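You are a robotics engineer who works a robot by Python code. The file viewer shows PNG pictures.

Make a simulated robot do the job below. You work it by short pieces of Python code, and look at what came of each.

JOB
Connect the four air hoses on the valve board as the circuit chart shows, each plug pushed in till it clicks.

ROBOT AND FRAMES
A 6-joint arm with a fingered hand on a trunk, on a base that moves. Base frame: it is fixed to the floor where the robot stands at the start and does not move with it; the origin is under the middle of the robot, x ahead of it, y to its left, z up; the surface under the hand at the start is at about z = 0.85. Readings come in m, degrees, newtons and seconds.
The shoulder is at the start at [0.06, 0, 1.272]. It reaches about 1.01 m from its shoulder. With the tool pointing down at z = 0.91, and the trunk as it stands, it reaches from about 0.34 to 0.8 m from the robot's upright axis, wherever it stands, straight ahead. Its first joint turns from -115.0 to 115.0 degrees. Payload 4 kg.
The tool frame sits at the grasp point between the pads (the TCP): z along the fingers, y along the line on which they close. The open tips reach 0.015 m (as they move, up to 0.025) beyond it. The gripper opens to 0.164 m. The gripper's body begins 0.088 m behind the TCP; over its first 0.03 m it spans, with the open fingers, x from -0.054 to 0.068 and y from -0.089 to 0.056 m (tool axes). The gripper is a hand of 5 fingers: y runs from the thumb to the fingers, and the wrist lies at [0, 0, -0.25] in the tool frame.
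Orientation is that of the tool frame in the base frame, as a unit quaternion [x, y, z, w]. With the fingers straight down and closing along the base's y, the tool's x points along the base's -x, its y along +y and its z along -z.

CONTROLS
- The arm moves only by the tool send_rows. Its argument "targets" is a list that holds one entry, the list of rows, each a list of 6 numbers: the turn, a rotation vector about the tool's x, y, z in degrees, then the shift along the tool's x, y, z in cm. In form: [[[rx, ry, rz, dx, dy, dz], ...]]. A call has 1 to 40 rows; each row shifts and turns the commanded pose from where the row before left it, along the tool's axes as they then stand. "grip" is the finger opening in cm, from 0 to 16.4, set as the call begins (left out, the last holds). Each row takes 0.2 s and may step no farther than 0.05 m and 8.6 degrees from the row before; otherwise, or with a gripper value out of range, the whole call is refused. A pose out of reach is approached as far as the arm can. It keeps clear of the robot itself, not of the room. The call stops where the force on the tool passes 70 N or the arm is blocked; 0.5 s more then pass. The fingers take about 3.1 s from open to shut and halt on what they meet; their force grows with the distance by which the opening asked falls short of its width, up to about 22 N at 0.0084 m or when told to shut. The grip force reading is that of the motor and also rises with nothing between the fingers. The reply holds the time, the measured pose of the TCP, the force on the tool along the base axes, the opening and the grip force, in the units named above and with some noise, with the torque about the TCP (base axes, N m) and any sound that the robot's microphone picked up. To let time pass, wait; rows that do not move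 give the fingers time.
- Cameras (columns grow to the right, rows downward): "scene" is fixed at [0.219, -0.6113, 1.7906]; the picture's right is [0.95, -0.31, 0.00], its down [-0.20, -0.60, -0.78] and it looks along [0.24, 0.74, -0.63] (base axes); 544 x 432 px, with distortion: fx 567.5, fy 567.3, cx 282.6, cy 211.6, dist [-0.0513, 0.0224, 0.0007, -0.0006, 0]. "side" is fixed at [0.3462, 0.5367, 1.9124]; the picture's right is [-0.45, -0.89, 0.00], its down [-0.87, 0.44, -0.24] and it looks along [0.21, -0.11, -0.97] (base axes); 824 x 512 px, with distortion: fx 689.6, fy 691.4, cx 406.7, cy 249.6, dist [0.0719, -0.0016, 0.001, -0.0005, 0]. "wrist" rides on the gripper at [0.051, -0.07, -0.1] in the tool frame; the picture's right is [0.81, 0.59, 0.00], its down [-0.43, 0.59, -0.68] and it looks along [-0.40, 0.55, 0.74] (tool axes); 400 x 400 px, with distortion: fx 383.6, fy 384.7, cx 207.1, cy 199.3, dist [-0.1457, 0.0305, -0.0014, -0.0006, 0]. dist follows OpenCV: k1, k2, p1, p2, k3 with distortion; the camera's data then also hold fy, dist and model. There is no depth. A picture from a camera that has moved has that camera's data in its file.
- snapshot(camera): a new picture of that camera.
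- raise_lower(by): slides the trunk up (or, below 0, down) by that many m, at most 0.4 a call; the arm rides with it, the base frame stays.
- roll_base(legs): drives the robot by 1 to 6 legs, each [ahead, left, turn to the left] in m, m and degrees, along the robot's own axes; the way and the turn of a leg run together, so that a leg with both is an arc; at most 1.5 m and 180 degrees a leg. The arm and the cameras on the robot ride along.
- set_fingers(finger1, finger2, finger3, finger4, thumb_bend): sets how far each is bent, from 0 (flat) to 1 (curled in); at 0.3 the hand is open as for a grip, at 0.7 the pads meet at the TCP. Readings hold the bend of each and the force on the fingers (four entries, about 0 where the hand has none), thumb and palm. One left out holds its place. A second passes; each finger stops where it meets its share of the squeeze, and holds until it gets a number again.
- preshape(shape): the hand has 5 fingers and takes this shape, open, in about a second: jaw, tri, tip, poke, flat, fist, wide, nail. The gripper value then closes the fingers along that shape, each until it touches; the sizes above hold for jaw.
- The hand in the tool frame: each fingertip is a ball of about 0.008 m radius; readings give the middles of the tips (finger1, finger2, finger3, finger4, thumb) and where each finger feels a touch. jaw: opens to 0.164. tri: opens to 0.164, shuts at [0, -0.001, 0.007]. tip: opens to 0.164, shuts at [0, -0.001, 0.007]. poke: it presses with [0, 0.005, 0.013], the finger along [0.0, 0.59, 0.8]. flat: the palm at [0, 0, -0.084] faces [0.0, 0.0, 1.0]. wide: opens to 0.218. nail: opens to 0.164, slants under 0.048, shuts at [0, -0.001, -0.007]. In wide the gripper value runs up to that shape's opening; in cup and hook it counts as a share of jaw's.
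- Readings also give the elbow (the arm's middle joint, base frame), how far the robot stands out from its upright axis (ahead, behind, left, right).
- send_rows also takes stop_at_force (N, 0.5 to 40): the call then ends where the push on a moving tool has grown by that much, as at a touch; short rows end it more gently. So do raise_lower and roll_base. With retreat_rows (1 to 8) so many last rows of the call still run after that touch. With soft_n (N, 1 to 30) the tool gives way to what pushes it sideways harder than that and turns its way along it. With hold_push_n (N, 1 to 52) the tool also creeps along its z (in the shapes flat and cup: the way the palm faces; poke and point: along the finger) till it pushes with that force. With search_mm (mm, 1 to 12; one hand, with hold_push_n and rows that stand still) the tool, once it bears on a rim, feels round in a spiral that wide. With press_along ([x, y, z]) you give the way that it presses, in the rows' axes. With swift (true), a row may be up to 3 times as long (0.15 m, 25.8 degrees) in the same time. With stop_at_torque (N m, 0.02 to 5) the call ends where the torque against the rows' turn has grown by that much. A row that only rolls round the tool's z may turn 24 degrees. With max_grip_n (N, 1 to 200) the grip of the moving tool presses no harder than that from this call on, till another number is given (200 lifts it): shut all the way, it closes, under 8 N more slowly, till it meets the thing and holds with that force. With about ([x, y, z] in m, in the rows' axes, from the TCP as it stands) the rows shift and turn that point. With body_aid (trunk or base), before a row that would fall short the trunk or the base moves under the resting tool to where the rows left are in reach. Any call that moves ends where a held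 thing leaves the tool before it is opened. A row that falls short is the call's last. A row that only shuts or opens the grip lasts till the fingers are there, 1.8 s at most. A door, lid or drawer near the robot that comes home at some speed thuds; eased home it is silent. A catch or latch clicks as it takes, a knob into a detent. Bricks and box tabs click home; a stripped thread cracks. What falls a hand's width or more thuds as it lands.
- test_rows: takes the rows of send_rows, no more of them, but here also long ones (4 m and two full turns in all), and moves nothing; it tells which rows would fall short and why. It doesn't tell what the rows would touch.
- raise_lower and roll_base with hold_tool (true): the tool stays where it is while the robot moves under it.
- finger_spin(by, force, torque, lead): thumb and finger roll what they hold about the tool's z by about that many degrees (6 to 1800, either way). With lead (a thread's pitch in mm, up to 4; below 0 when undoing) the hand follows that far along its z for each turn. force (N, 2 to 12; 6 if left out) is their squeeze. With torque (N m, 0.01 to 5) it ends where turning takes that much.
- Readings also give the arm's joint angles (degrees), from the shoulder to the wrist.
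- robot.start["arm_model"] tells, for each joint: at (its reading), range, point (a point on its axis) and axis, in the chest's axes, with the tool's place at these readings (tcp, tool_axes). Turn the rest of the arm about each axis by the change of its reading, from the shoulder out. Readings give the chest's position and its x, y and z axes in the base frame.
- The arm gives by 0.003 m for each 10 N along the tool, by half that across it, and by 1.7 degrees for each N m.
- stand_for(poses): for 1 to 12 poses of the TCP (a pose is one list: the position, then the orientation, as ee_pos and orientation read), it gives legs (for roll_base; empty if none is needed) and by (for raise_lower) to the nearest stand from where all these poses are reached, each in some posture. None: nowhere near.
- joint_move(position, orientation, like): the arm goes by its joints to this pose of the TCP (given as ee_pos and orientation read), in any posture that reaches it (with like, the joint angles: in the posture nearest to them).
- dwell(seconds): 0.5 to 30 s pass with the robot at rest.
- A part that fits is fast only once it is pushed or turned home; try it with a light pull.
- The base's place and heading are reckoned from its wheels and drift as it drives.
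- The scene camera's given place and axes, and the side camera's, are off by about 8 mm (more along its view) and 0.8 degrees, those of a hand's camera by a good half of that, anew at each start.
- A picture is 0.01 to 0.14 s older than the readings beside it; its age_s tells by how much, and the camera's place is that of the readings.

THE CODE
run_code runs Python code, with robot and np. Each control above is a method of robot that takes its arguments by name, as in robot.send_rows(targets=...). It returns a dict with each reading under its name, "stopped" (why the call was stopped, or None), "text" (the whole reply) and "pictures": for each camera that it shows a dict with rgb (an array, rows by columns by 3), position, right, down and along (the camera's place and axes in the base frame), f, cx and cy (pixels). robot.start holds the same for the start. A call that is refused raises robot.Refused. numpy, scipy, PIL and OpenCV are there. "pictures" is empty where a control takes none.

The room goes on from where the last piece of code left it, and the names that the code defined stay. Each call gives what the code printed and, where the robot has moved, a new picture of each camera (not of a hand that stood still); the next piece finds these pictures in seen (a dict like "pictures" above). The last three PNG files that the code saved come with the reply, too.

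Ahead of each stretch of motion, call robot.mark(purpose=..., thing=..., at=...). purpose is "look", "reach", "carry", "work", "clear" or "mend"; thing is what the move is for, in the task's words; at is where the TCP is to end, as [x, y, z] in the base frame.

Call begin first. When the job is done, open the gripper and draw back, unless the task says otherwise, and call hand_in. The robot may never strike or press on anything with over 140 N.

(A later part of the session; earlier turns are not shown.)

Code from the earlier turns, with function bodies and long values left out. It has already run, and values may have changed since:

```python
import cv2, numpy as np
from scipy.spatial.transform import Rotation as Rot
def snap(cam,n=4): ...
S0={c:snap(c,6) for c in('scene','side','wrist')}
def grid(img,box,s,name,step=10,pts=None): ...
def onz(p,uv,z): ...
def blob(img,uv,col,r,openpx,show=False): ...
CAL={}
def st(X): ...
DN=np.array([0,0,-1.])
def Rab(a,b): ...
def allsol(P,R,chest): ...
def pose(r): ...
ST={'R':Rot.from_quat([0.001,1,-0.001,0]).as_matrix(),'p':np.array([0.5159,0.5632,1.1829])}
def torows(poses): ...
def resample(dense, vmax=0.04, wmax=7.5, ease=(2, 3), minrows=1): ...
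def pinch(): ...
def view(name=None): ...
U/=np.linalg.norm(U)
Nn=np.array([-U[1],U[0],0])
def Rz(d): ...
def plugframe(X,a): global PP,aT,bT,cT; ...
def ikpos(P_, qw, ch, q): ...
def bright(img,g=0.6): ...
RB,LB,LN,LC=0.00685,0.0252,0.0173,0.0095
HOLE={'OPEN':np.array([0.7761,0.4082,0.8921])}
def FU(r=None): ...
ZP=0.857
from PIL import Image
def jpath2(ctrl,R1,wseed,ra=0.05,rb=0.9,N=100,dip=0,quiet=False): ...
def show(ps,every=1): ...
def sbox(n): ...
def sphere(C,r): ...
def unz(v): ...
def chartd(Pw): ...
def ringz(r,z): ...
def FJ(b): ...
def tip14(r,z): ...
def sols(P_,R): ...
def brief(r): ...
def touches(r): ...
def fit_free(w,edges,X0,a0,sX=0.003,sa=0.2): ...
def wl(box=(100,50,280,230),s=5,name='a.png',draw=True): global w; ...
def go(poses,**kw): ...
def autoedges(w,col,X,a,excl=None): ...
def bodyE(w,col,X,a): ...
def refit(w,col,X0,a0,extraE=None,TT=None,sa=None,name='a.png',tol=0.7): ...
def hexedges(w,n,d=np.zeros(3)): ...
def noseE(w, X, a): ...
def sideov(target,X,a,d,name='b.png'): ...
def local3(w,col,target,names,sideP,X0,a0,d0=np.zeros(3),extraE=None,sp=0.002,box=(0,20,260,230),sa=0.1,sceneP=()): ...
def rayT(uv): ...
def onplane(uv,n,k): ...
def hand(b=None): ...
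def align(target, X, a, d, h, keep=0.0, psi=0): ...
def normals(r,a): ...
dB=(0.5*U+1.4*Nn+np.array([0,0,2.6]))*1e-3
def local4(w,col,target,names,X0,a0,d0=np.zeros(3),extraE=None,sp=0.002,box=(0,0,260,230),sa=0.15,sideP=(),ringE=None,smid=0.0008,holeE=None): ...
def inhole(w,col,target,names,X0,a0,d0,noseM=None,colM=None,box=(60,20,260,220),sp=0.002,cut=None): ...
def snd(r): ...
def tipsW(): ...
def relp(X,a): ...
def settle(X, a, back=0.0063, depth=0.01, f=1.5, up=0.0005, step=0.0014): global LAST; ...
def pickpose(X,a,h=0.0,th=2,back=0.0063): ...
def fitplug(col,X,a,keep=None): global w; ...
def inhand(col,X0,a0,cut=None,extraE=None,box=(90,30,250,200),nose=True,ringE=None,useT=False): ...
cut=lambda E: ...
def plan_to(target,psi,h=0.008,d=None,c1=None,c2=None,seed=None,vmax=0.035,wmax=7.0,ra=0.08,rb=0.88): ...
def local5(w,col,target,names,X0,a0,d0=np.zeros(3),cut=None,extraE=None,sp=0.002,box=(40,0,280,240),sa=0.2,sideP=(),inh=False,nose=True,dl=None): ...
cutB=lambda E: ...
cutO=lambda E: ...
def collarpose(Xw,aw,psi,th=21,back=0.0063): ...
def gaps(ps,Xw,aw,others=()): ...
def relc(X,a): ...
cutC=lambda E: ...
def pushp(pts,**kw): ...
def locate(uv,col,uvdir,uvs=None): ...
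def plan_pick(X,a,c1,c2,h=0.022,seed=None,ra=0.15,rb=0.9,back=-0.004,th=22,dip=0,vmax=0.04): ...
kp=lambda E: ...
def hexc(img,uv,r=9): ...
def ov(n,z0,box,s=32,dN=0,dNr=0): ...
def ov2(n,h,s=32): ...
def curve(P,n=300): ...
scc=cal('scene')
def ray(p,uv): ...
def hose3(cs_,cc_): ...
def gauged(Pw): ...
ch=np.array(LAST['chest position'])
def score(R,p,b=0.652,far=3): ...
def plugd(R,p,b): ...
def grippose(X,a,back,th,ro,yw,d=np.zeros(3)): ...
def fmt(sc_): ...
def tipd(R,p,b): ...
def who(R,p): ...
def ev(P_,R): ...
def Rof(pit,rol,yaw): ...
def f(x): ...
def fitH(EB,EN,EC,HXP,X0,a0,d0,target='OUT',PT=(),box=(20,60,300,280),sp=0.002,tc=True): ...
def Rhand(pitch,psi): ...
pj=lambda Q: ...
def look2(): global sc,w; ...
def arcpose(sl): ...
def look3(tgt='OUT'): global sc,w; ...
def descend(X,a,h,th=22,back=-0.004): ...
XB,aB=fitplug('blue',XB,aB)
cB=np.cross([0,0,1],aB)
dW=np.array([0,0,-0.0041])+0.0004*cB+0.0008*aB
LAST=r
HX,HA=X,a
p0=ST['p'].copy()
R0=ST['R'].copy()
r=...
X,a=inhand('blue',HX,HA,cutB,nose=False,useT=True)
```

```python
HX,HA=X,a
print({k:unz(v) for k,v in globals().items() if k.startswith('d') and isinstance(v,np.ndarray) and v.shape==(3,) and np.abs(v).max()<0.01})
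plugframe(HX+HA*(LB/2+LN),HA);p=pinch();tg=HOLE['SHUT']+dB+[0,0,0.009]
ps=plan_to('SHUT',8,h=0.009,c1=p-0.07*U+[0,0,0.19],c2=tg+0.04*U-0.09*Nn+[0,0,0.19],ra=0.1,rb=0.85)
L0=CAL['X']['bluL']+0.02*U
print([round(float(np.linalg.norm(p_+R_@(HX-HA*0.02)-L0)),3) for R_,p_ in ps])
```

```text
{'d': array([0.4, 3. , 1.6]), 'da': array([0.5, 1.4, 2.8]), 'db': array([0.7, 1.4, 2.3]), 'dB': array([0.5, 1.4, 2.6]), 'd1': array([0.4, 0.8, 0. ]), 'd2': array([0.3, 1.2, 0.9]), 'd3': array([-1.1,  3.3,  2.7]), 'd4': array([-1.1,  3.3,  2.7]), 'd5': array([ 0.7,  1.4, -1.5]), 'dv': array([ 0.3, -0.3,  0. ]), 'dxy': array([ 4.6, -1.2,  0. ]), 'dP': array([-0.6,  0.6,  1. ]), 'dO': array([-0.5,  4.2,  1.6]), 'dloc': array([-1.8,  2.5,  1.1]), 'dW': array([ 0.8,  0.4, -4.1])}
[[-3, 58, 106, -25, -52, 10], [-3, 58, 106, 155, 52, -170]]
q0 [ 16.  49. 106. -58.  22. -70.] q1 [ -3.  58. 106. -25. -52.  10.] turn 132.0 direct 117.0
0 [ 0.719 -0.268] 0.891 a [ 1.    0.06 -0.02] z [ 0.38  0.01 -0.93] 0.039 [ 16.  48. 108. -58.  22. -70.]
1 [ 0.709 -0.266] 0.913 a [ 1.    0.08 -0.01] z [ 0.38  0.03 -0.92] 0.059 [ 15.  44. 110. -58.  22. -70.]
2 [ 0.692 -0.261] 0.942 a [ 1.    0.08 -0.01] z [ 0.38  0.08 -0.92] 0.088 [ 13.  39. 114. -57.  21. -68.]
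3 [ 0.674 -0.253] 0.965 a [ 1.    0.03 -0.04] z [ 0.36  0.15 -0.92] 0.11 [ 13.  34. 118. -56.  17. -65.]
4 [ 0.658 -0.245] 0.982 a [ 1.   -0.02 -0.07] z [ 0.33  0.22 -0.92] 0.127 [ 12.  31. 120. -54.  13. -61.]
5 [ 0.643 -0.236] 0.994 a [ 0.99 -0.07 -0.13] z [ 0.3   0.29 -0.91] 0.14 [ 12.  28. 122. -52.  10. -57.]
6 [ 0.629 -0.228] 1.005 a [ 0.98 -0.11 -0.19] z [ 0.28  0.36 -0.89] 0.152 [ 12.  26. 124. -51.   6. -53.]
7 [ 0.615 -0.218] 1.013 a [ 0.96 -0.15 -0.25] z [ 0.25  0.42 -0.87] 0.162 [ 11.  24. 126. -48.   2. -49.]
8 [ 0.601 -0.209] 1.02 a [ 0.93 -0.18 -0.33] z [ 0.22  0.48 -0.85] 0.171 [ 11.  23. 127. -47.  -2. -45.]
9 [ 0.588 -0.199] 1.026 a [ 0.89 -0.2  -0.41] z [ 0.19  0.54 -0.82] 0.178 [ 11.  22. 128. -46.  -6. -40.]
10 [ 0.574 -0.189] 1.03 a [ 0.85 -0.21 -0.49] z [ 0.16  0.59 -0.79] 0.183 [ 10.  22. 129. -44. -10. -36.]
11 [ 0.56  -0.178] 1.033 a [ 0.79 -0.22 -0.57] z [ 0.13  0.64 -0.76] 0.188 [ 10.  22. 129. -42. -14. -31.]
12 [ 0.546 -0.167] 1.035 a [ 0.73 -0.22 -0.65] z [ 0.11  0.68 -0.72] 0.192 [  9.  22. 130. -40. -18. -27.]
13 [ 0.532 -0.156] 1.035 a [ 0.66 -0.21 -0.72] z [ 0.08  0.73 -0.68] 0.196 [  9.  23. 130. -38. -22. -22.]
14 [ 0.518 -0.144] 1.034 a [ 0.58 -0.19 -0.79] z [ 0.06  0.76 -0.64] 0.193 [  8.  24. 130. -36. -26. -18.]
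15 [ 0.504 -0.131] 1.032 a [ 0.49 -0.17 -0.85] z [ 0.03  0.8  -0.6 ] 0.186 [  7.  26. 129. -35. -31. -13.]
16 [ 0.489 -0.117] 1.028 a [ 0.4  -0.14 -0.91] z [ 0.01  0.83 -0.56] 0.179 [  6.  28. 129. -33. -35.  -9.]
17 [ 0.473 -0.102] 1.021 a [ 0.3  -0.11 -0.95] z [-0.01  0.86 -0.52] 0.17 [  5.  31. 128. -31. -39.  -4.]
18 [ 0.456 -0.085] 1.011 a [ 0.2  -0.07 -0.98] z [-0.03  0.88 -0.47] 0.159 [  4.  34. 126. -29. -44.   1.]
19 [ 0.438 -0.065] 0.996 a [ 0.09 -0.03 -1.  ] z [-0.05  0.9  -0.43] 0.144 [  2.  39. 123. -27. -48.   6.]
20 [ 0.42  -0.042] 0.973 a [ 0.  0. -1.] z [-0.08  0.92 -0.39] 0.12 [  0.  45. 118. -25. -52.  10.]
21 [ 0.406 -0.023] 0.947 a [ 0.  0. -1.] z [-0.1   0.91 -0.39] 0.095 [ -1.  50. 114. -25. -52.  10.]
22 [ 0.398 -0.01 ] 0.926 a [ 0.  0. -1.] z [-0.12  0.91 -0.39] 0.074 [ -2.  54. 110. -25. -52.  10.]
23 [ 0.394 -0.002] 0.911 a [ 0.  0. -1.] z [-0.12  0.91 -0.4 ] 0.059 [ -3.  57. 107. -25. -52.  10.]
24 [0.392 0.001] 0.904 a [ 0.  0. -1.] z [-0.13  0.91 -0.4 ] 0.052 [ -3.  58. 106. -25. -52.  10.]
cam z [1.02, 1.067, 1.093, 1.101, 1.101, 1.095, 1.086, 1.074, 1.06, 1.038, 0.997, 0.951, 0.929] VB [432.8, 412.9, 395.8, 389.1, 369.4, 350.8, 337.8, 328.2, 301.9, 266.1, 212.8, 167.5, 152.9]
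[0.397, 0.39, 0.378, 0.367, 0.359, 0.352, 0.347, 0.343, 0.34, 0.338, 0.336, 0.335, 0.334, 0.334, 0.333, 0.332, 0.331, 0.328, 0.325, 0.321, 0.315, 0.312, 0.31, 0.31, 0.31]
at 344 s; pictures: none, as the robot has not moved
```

```python
robot.mark(purpose='carry',thing='blue plug to cylinder SHUT',at=ps[-1][1].tolist())
r=go(ps);normals(r,HA)
w=view();sv=snap('side',8)
X,a,d,e=local5(w,'blue','SHUT',['SHUT'],HX,HA,dB,cutB,dl=0.0012,nose=False)
sideov('SHUT',X,a,d)
```

```text
{'t': 346.0, 'stopped': 'stopped in row 9: the held thing left the tool; the commanded pose is now the measured one', 'ee_pos': [0.6385, 0.114, 1.034], 'ft_force': [0.5, 0.1, -0.3], 'ft_torque': [0.02, -0.01, -0.01], 'grasp_force': 0.0, 'finger forces': [0.0, 0.1, 0.0, 0.0, 0.0, 0.1], 'joint angles': [11.3, 23.7, 0.0, 125.5, -35.0, 1.9, -61.3]}
  bend [0.68, 0.76, 0.75, 0.68, 1.0] tips [0.0108, -0.0036, 0.0074] [-0.0123, -0.0036, 0.0069] [('out of reach, approached as far as the arm can', "row 9 (row 9: the arm can't take that pose from this posture; short by 0.012 m and 4.0 degrees)"), ('heard', 'thud')]
read-cmd mm [ 0.2 -1.4  1.7] deg [ 0.14  0.14 -0.34]
X [-0.0015 -0.0044  0.0085] az/el [-67.1  26.5] shift [3.9 8.7 8.9] bias [ 0.65  0.3  -0.46] res 1.81 tips behind ledge -11.6 outside 1.0
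  hole - tip [-207.6  232.8 -111.8] sd [1299.3 5782.6 6985.6] nose dir U,N deg [ 49.6 -24.4] sd el 11.9
at 346 s; pictures: scene, wrist, side, a.png, b.png
```

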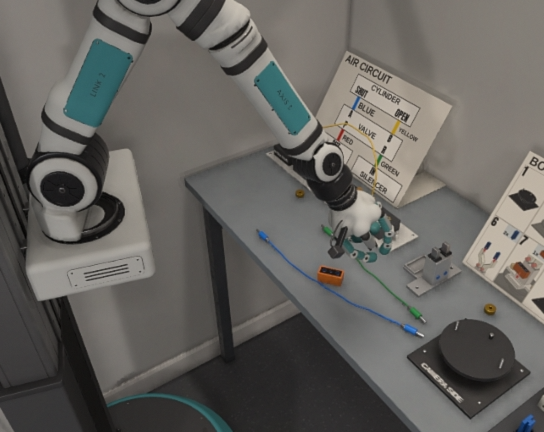

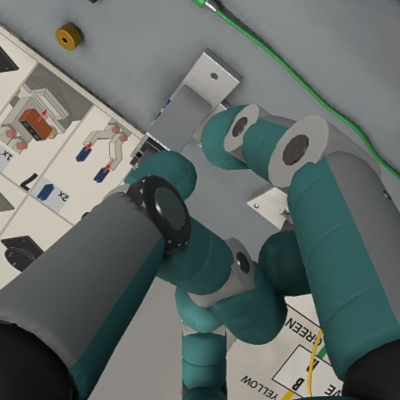

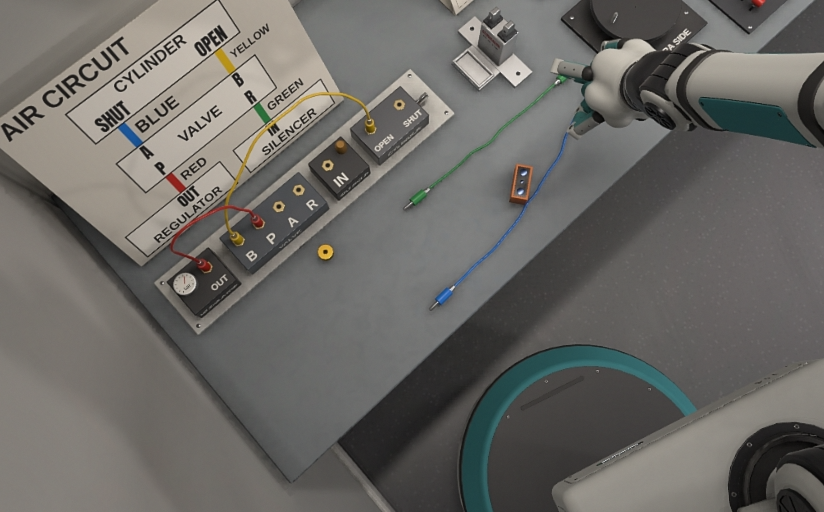

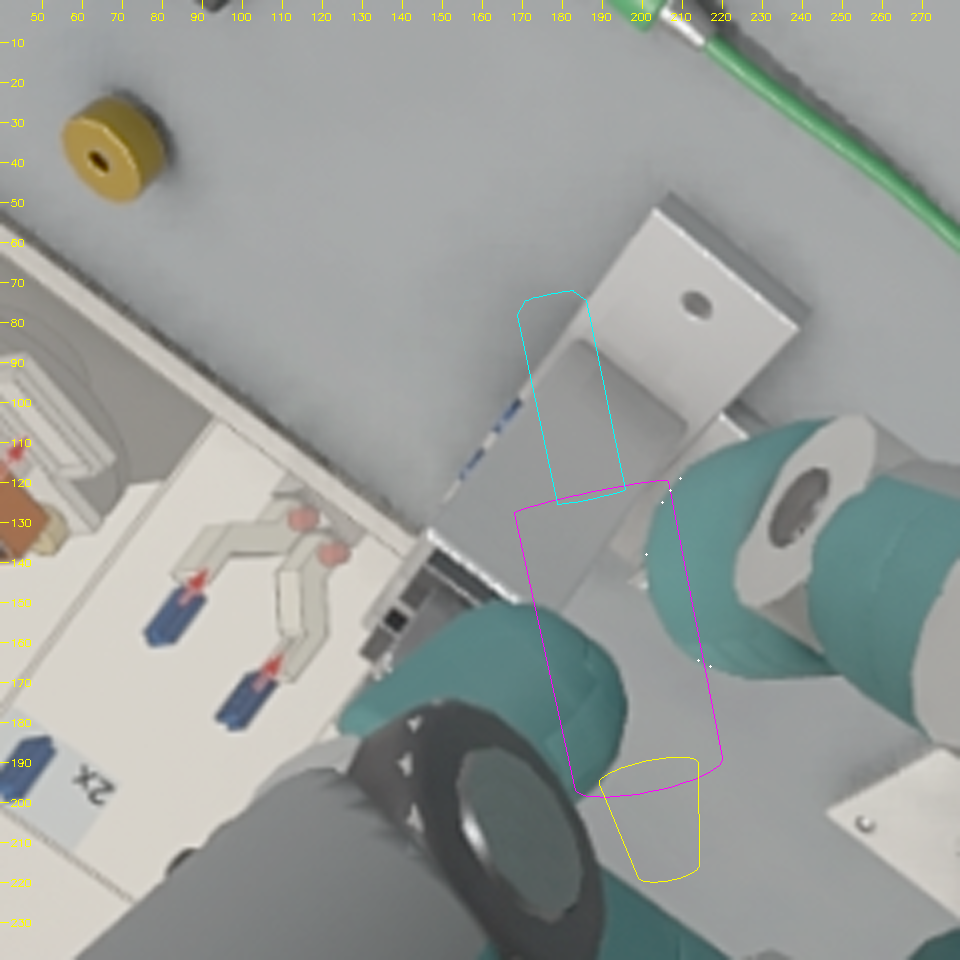

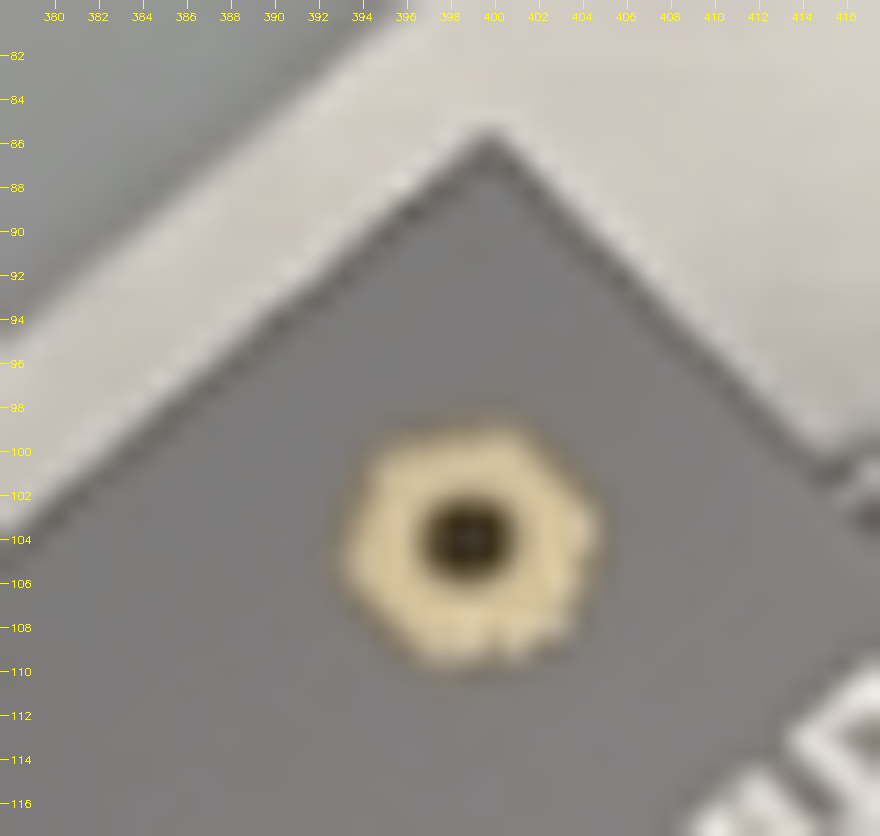

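```python
sc=snap('scene',8);sv=snap('side',8)
grid(bright(sc['rgb'],0.8),(370,295,450,360),12,'a.png',5)
A=grid(sv['rgb'],(420,140,560,320),5,None,10);B=grid(S0['side']['rgb'],(420,140,560,320),5,None,10);Image.fromarray(np.hstack([A,B])).save('b.png')
cen,ang,sz=blob(sc['rgb'],(410,329),'blue',12,2.5);print(cen,ang,sz)
```

```text
[409.9618 328.831 ] 27.114546704881583 [ 6.7827 13.1928]
at 346 s; pictures: a.png, b.png
```

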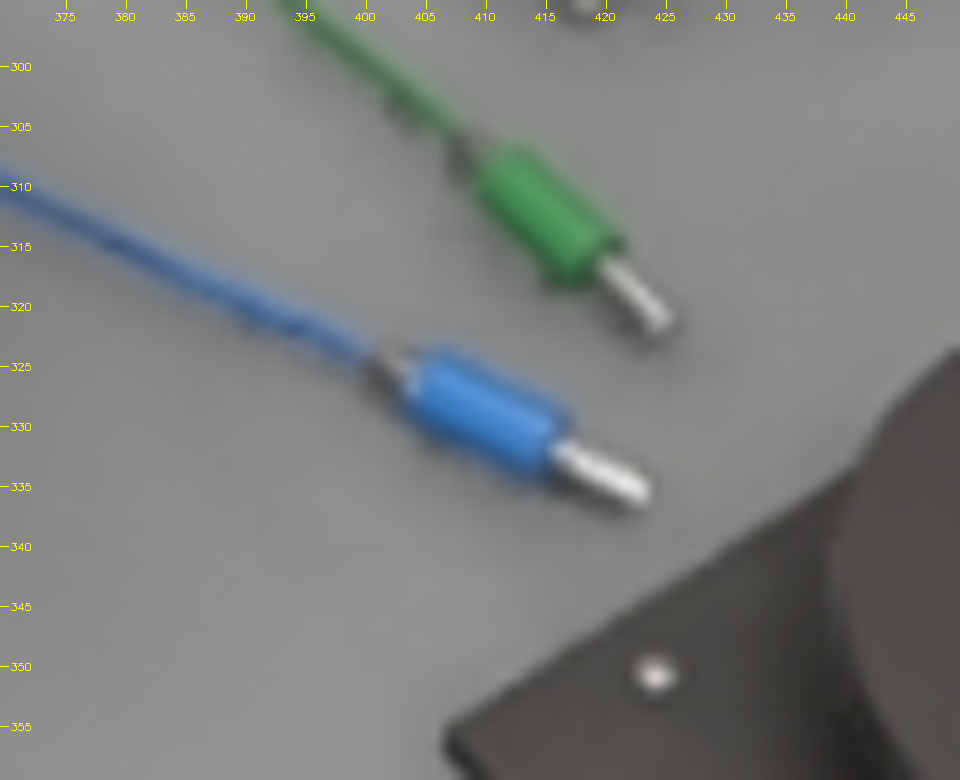

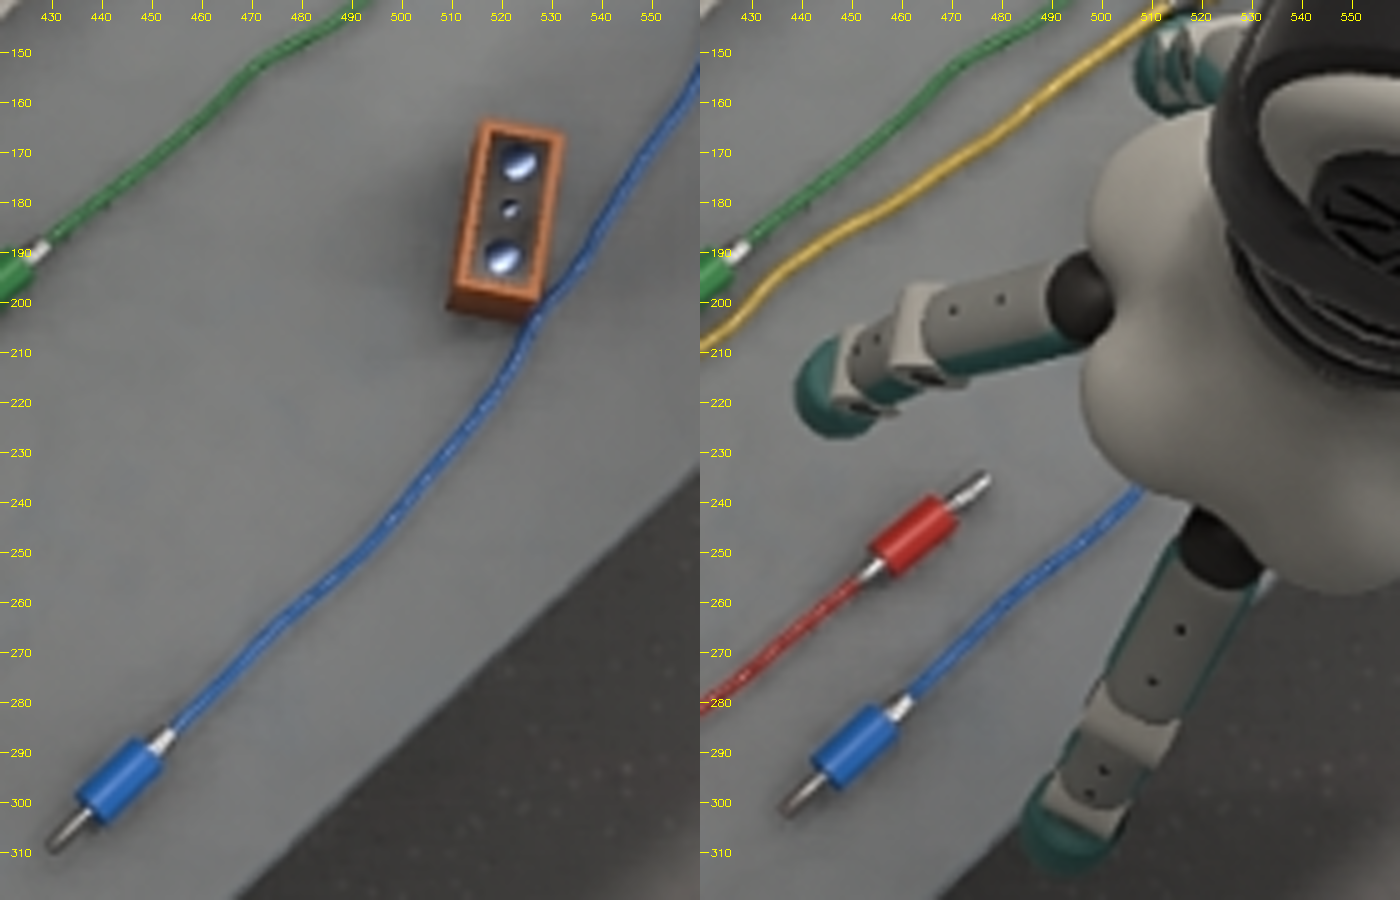

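```python
import inspect
sc=snap('scene',8);sv=snap('side',8)
Image.fromarray(cv2.resize(bright(sc['rgb'],0.8),None,fx=2.4,fy=2.4,interpolation=cv2.INTER_CUBIC)).save('a.png')
Image.fromarray(cv2.resize(bright(sv['rgb'],0.8),None,fx=1.8,fy=1.8,interpolation=cv2.INTER_CUBIC)).save('b.png')
grid(bright(sc['rgb'],0.7),(330,250,470,360),9,'c.png',10)
print(LAST['ee_pos'],LAST['joint angles'],LAST['chest position'])
```

```text
[0.6385, 0.114, 1.034] [11.3, 23.7, 0.0, 125.5, -35.0, 1.9, -61.3] [0.0511, 0.2283, 1.2723]
at 346 s; pictures: a.png, b.png, c.png
```

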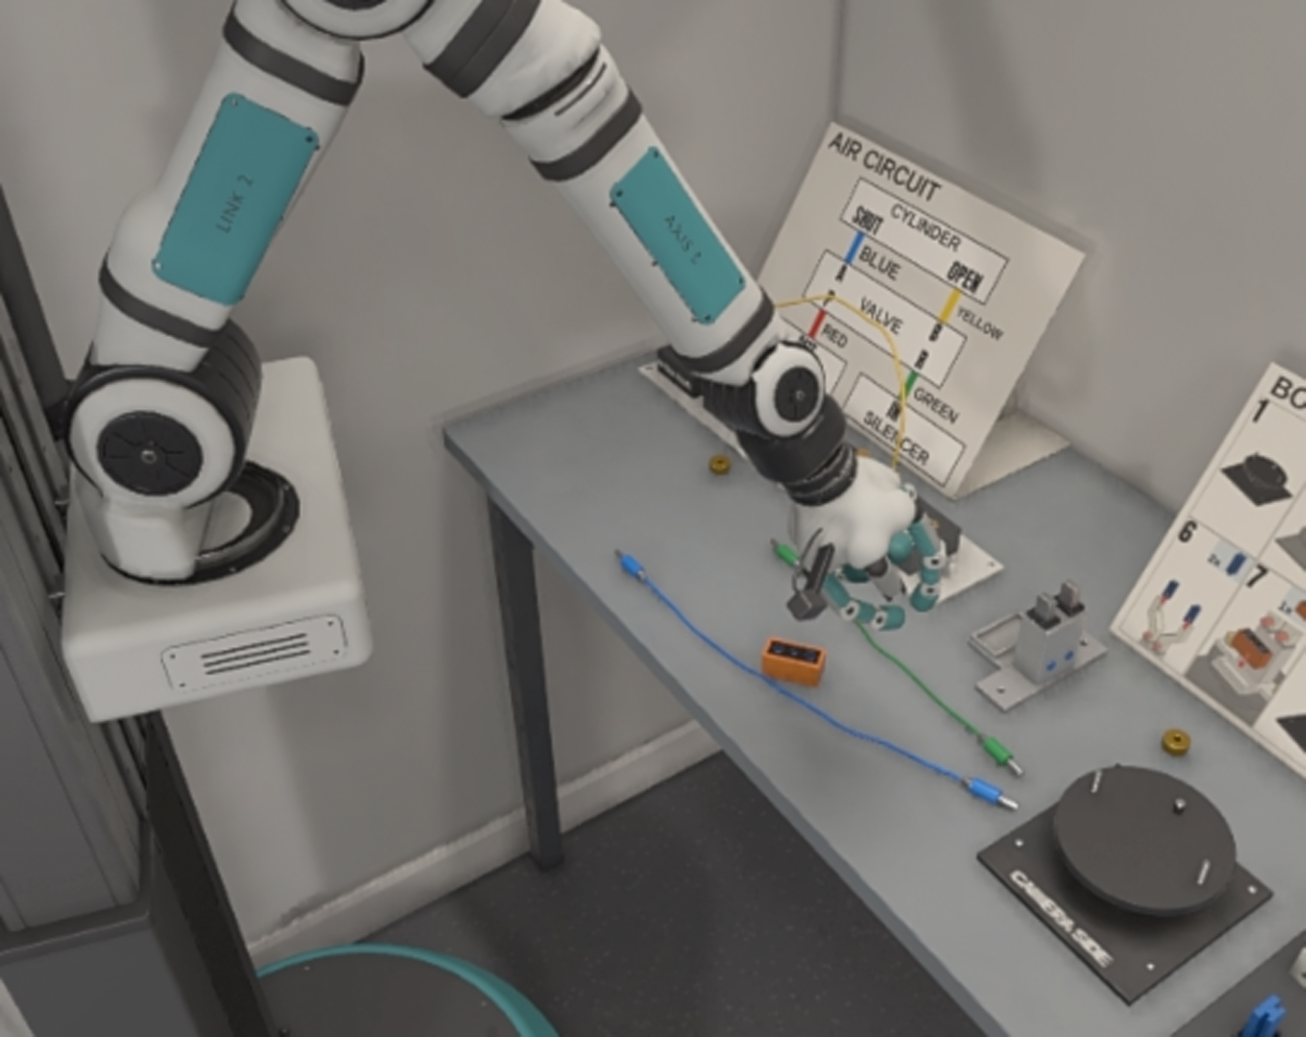

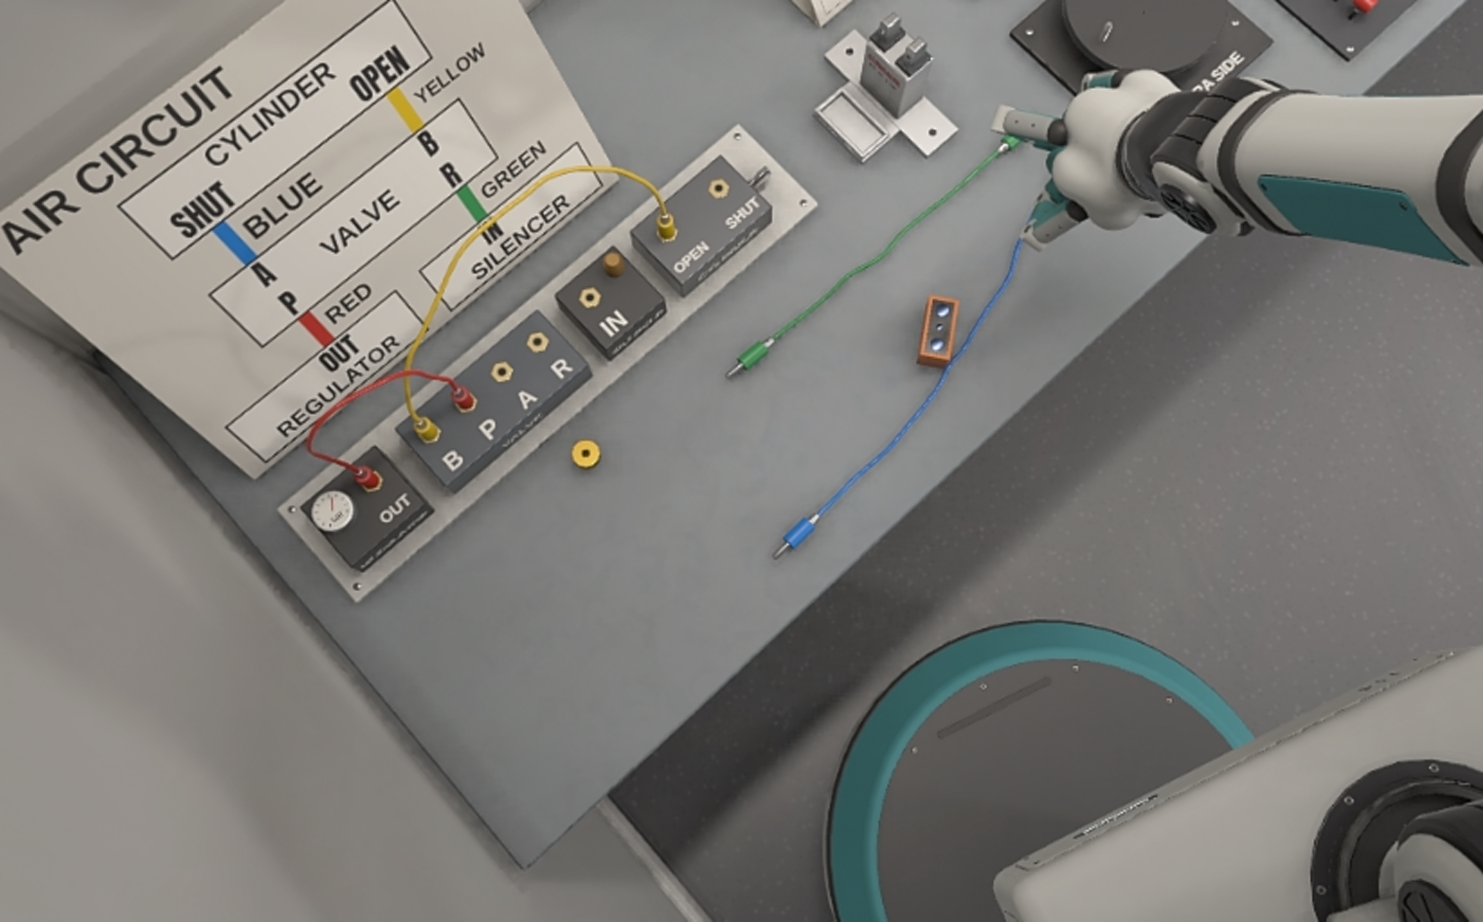

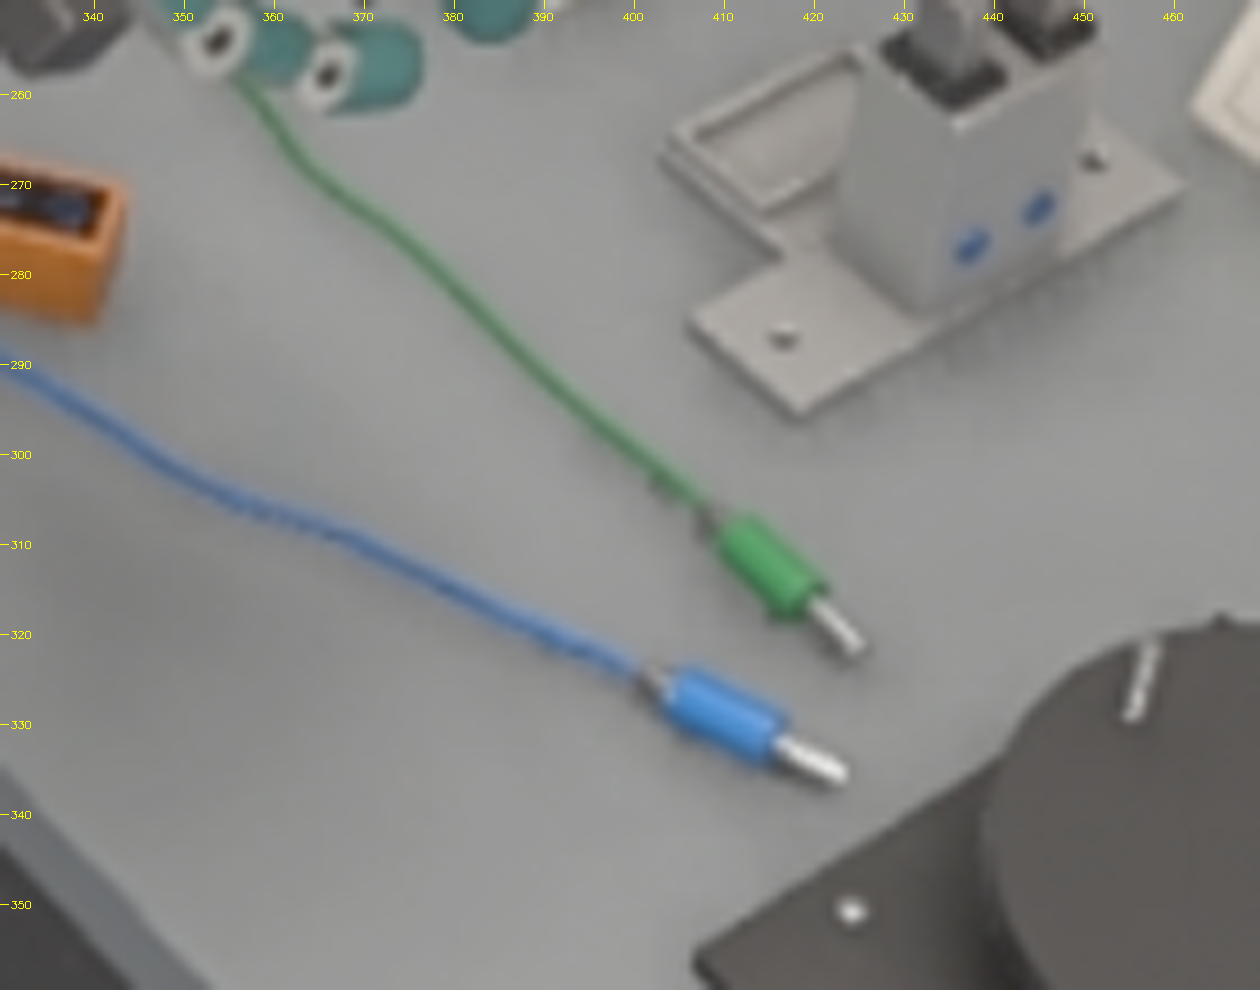

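```python
cb,ab_,szb=blob(sc['rgb'],(410,329),'blue',16,4.5);cg,ag_,szg=blob(sc['rgb'],(414.5,312.5),'green',16,4.5)
Xb_=onz(scc,np.array([cb]),ZP)[0];Xg_=onz(scc,np.array([cg]),ZP)[0]
print(cb,ab_,cg,ag_,st(Xb_),st(Xg_),st(CAL['X']['grnR']) if isinstance(CAL['X'],dict) else CAL['X'])
Q=onz(scc,np.array([[402,325.0],[423,335.4]]),ZP);aB=Q[1]-Q[0];print(np.linalg.norm(aB));aB/=np.linalg.norm(aB);print(aB@U,aB@Nn)
Q=onz(scc,np.array([[408.5,307.5],[425,321.7]]),ZP);aG=Q[1]-Q[0];print(np.linalg.norm(aG));aG/=np.linalg.norm(aG);print(aG@U,aG@Nn)
P1,R1=pickpose(Xb_.copy(),aB,0.022,th=22,back=-0.004)
print([q.round().astype(int).tolist() for q in allsol(P1,R1,ch)])
print('tool axes in U,N,z',[np.round([R1[:,k]@U,R1[:,k]@Nn,R1[2,k]],2) for k in range(3)])
for psi in (0,8,15,-10,-20):
    plugframe(HX+HA*(LB/2+LN),HA);R2=Rab(DN,Rz(psi)@Nn);print(psi,[q.round().astype(int).tolist() for q in allsol(HOLE['SHUT']+[0,0,0.01],R2,ch)])
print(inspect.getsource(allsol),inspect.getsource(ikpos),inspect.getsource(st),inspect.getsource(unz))
```

```text
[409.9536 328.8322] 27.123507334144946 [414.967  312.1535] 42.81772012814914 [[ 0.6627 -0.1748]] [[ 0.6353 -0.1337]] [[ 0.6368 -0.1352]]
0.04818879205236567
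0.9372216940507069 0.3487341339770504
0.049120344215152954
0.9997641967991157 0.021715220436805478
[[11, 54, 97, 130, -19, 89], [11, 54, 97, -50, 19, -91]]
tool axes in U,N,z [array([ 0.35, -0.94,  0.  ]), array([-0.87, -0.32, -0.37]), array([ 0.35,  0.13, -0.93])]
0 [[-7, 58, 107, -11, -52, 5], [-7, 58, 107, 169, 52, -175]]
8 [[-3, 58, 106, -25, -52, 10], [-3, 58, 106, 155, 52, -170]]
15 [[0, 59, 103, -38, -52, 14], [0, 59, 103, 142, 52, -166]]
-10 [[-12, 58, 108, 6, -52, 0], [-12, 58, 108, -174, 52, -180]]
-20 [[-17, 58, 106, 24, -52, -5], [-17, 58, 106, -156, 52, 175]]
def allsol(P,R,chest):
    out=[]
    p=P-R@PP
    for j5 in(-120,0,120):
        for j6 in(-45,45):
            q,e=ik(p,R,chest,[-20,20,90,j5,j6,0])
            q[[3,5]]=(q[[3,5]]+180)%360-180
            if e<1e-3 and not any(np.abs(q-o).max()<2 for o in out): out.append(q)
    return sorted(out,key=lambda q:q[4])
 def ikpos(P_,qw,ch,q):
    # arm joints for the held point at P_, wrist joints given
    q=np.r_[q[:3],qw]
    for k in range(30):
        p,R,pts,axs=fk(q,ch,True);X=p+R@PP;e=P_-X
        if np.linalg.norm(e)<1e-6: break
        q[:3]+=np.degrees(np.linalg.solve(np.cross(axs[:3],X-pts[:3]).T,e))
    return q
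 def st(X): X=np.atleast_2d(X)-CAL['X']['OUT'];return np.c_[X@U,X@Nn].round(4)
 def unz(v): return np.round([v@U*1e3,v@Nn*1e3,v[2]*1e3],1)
at 346 s; pictures: none, as the robot has not moved
```

```python
Rm,pm=pose(LAST);print((pm-ST['p'])*1e3,np.degrees(Rot.from_matrix(Rm@ST['R'].T).as_rotvec()))
print([j['range'] for j in robot.start['arm_model']['joints']] if 'joints' in robot.start['arm_model'] else robot.start['arm_model'])
Xp=Xb_+(CAL['X']['grnR']-Xg_)*[1,1,0];ap=aB.copy()
P1,R1=pickpose(Xp.copy(),ap,0.022,th=22,back=-0.004);p=pinch()
dense=jpath2([p+0.5*(P1-p)*[1,1,0.2],P1+[0,0,0.06],P1],R1,[-50,19,-91],ra=0.0,rb=0.75)
ps=resample(dense,vmax=0.03,wmax=6);show(ps)
t=robot.test_rows(targets=[torows(ps)]);print(t['text'] if 'text' in t else t)
print(LAST['text'])
```

```text
[0. 0. 0.] [0. 0. 0.]
{'at': [-39.5, 19.2, 0.0, 99.29, -0.01, 61.45, -50.45], 'range': [[-112.0, 112.0], [-18.0, 155.0], [0.0, 0.0], [2.0, 147.0], [-164.0, 164.0], [-81.0, 81.0], [-172.0, 172.0]], 'point': [[0.0588, -0.0023, -0.0996], [0.0587, -0.0025, 0.0004], [0.0854, 0.0194, 0.1004], [0.1763, 0.094, 0.321], [0.2784, 0.1782, 0.2938], [0.4649, 0.3322, 0.1632], [0.4651, 0.3323, 0.0932]], 'axis': [[0.001, 0.002, -1.0], [-0.6361, 0.7716, 0.0009], [0.0, 0.0, 0.0], [-0.6361, 0.7716, 0.0009], [0.6787, 0.56, -0.4752], [-0.6361, 0.7716, 0.0007], [0.002, 0.0025, -1.0]], 'slides': [False, False, False, False, False, False, False], 'tcp': [0.4654, 0.3328, -0.0868], 'tool_axes': [[-1.0, 0.0007, -0.002], [0.0007, 1.0, 0.0025], [0.002, 0.0025, -1.0]]}
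q0 [ 11.  24. 125. -36.   2. -61.] q1 [ 11.  53.  98. -51.  19. -91.] turn 51.0 direct 49.0
0 [ 0.584 -0.21 ] 1.025 a [ 0.95 -0.18 -0.24] z [ 0.25  0.41 -0.88] 0.161 [ 12.  25. 124. -37.   3. -62.]
1 [ 0.593 -0.207] 1.02 a [ 0.97 -0.15 -0.21] z [ 0.26  0.4  -0.88] 0.156 [ 12.  27. 122. -38.   4. -64.]
2 [ 0.603 -0.202] 1.011 a [ 0.98 -0.09 -0.16] z [ 0.27  0.37 -0.89] 0.148 [ 12.  29. 120. -40.   6. -68.]
3 [ 0.611 -0.199] 1.002 a [ 0.99 -0.03 -0.11] z [ 0.28  0.34 -0.9 ] 0.14 [ 12.  31. 117. -41.   8. -71.]
4 [ 0.618 -0.196] 0.993 a [ 1.    0.04 -0.08] z [ 0.3   0.31 -0.9 ] 0.132 [ 12.  33. 115. -43.  10. -75.]
5 [ 0.625 -0.193] 0.983 a [ 0.99  0.1  -0.04] z [ 0.31  0.28 -0.91] 0.123 [ 11.  35. 113. -45.  12. -78.]
6 [ 0.631 -0.19 ] 0.972 a [ 0.99  0.17 -0.01] z [ 0.32  0.25 -0.91] 0.113 [ 11.  38. 111. -46.  14. -81.]
7 [ 0.637 -0.187] 0.959 a [0.97 0.24 0.01] z [ 0.34  0.22 -0.92] 0.101 [ 11.  40. 108. -48.  16. -85.]
8 [ 0.644 -0.185] 0.944 a [0.95 0.3  0.02] z [ 0.35  0.19 -0.92] 0.087 [ 11.  43. 106. -50.  18. -88.]
9 [ 0.651 -0.182] 0.921 a [0.93 0.35 0.02] z [ 0.36  0.16 -0.92] 0.065 [ 11.  47. 102. -51.  19. -91.]
10 [ 0.655 -0.18 ] 0.901 a [0.94 0.35 0.01] z [ 0.36  0.14 -0.92] 0.044 [ 11.  50. 100. -51.  19. -91.]
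11 [ 0.656 -0.179] 0.887 a [0.94 0.35 0.  ] z [ 0.35  0.14 -0.93] 0.031 [ 11.  52.  98. -51.  19. -91.]
12 [ 0.656 -0.179] 0.88 a [0.94 0.35 0.  ] z [ 0.35  0.13 -0.93] 0.024 [ 11.  53.  98. -51.  19. -91.]
every row is in reach
fingertips at the last pose, as now bent (base frame): [[0.687, 0.038, 0.88], [0.66, 0.066, 0.906], [0.686, 0.085, 0.905], [0.706, 0.052, 0.88], [0.668, 0.083, 0.911]]
t: 346.0
ee_pos: [0.6385, 0.114, 1.034]
orientation: [0.044, 0.967, -0.048, 0.248]
ft_force: [0.5, 0.1, -0.3]
ft_torque: [0.02, -0.01, -0.01]
finger_gap: 0.0446
grasp_force: 0.0
shape: fingers
bend: [0.68, 0.76, 0.75, 0.68, 1.0]
finger forces: [0.0, 0.1, 0.0, 0.0, 0.0, 0.1]
fingertips: [[0.0108, -0.0036, 0.0074], [0.0157, 0.0216, -0.0317], [-0.0165, 0.0223, -0.0301], [-0.0123, -0.0036, 0.0069], [0.0005, 0.0263, -0.0417]]
joint angles: [11.3, 23.7, 0.0, 125.5, -35.0, 1.9, -61.3]
elbow: [0.2821, 0.1916, 1.581]
out of reach, approached as far as the arm can: row 9 (row 9: the arm can't take that pose from this posture; short by 0.012 m and 4.0 degrees)
joints allow a turn about the tool's z of: [260.0, -140.0]
trunk travel left (down, up): [-0.8, 0.19]
robot x, y, heading: [0.0472, 0.225, 0.0]
stands out: [0.628, 0.329, 0.311, 0.309]
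chest position: [0.0511, 0.2283, 1.2723]
chest axes: [[1.0, -0.0018, -0.0013], [0.0018, 1.0, -0.0005], [0.0013, 0.0005, 1.0]]
heard: thud
stopped in row 9: the held thing left the tool; the commanded pose is now the measured one
at 346 s; pictures: scene, wrist, side
```

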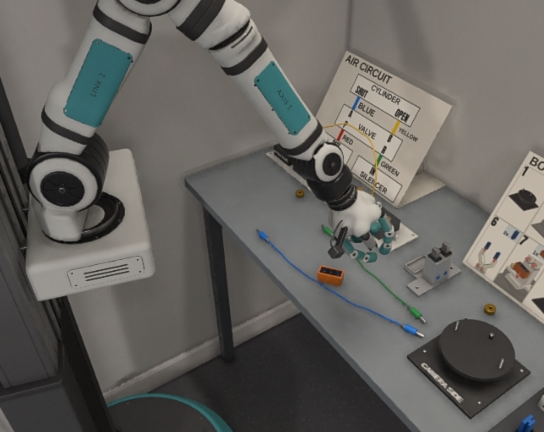

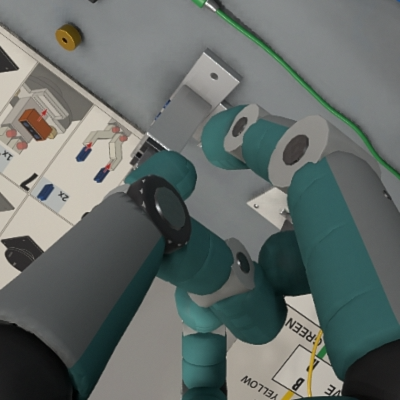

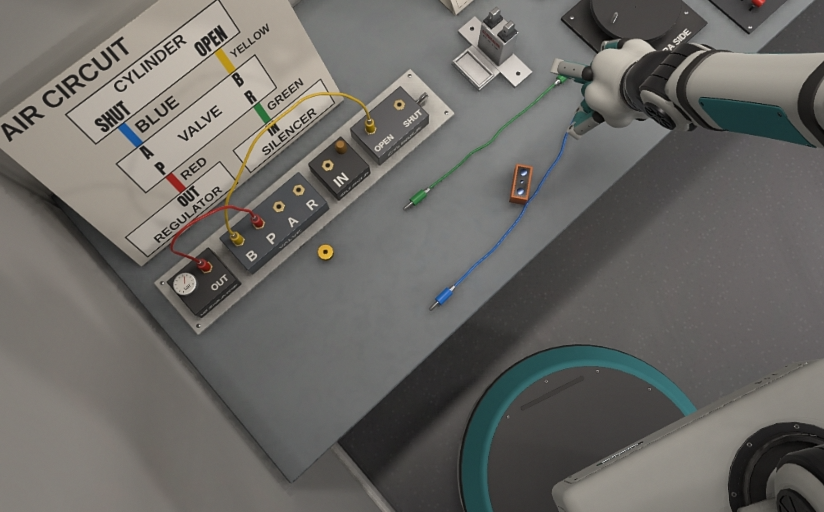

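```python
robot.mark(purpose='mend',thing='blue hose plug',at=[float(v) for v in ps[-1][1]])
LAST=robot.set_fingers(finger1=0.645,finger4=0.645)
r=go(ps,max_grip_n=9)
COL='blue'
Xp,ap=fitplug('blue',Xp,ap)
```

```text
{'t': 350.6, 'ee_pos': [0.6926, 0.0503, 0.8845], 'ft_force': [-0.2, -0.3, 0.2], 'ft_torque': [0.01, -0.01, 0.03], 'grasp_force': 0.1, 'finger forces': [0.0, 0.0, 0.0, 0.0, 0.0, 0.1], 'joint angles': [10.7, 53.1, 0.0, 97.8, -51.2, 19.1, -89.9]}
  bend [0.64, 0.76, 0.75, 0.64, 1.0] tips [0.0199, -0.0059, 0.0067] [-0.0191, -0.0056, 0.0061] []
read-cmd mm [-0.1  1.1 -0.9] deg [-0.08 -0.06 -0.29]
fit [0.6993 0.0348 0.857 ] head -53.6 res 0.24 103
fit [0.699  0.0346 0.858 ] head -53.6 res 0.17 129
fit [0.6984 0.034  0.8605] head -53.3 res 0.39 129
f1 behind ledge -5.0 side -15.3 z 31.4
f4 behind ledge -4.5 side 23.7 z 31.8
PP behind ledge -2.4 side 4.6 z 30.0
plug z 0.8605
at 351 s; pictures: scene, wrist, side, a.png
```

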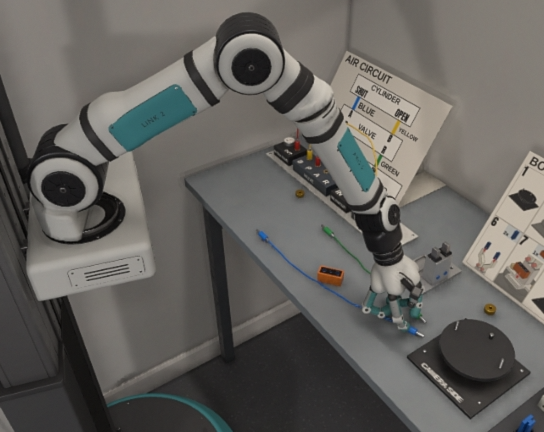

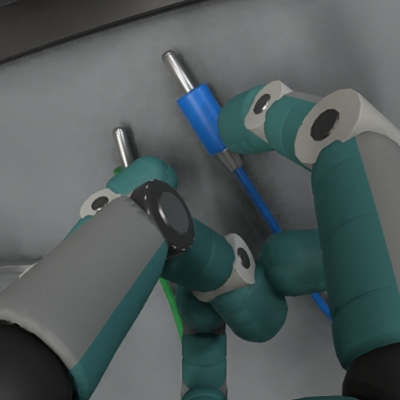

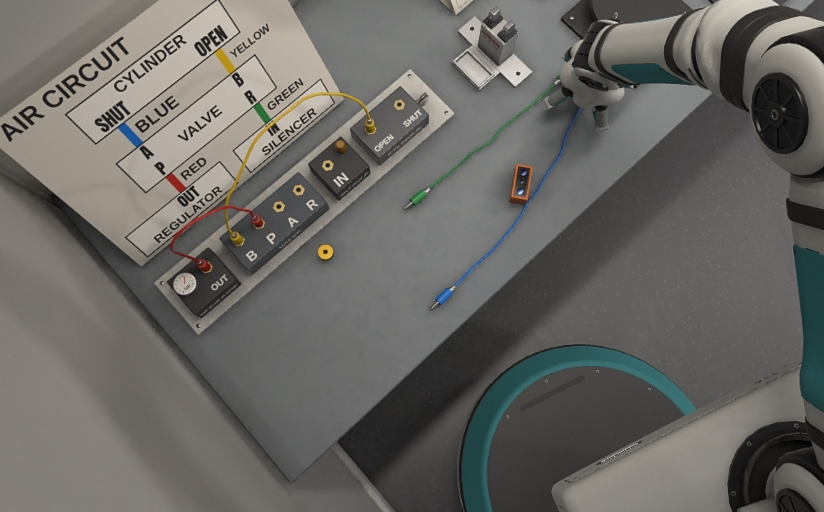

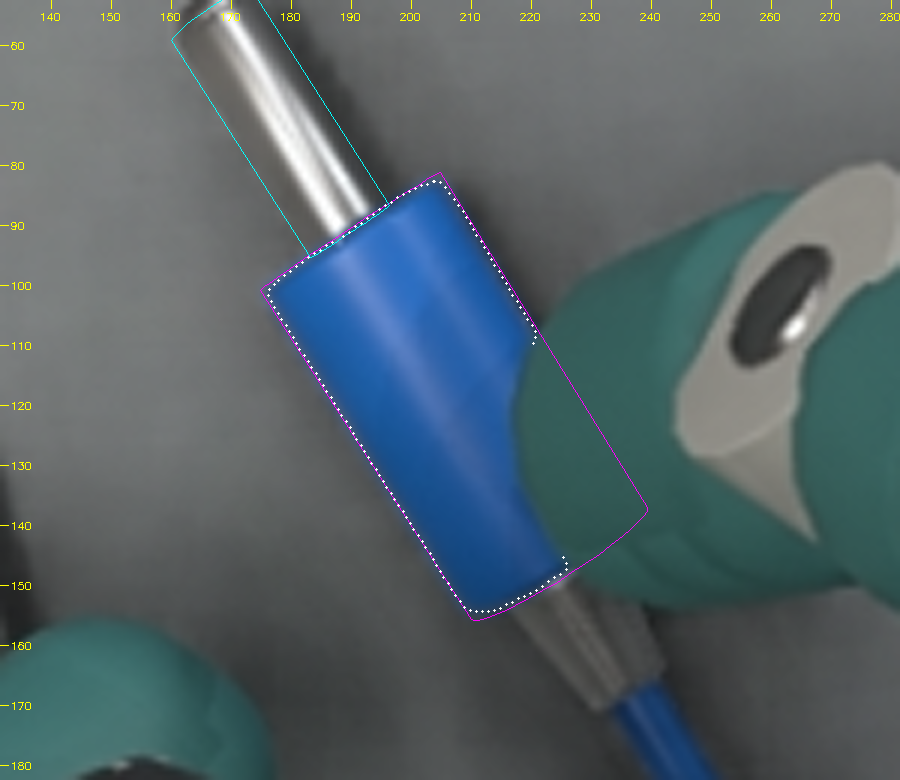

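```python
ps=descend(Xp,ap,-0.0005)
robot.mark(purpose='reach',thing='blue hose plug',at=[float(v) for v in ps[-1][1]])
r=go(ps+[ps[-1]]);print(FU(r))
Xp2,ap2=fitplug('blue',Xp,ap)
```

```text
{'t': 352.2, 'ee_pos': [0.6901, 0.0457, 0.8659], 'ft_force': [1.0, -0.5, 0.6], 'ft_torque': [-0.01, 0.02, 0.0], 'grasp_force': 0.1, 'finger forces': [0.0, 0.1, 0.0, 0.0, 0.0, 0.0], 'joint angles': [11.2, 55.5, 0.0, 97.1, -55.1, 17.9, -86.2]}
  bend [0.64, 0.76, 0.75, 0.64, 1.0] tips [0.0199, -0.0059, 0.0067] [-0.0191, -0.0056, 0.0061] []
read-cmd mm [ 0.1  0.4 -0.4] deg [ 0.03 -0.03 -0.27]
[0.8 0.8 0.6]
fit [0.6997 0.0347 0.857 ] head -54.4 res 0.23 188
fit [0.6995 0.0345 0.8577] head -54.4 res 0.2 188
fit [0.6989 0.0337 0.8602] head -54.6 res 0.55 188
f1 behind ledge -6.5 side -20.3 z 12.3
f4 behind ledge -5.1 side 18.7 z 12.8
PP behind ledge -3.5 side -0.4 z 11.0
plug z 0.8602
at 352 s; pictures: scene, wrist, side, a.png
```

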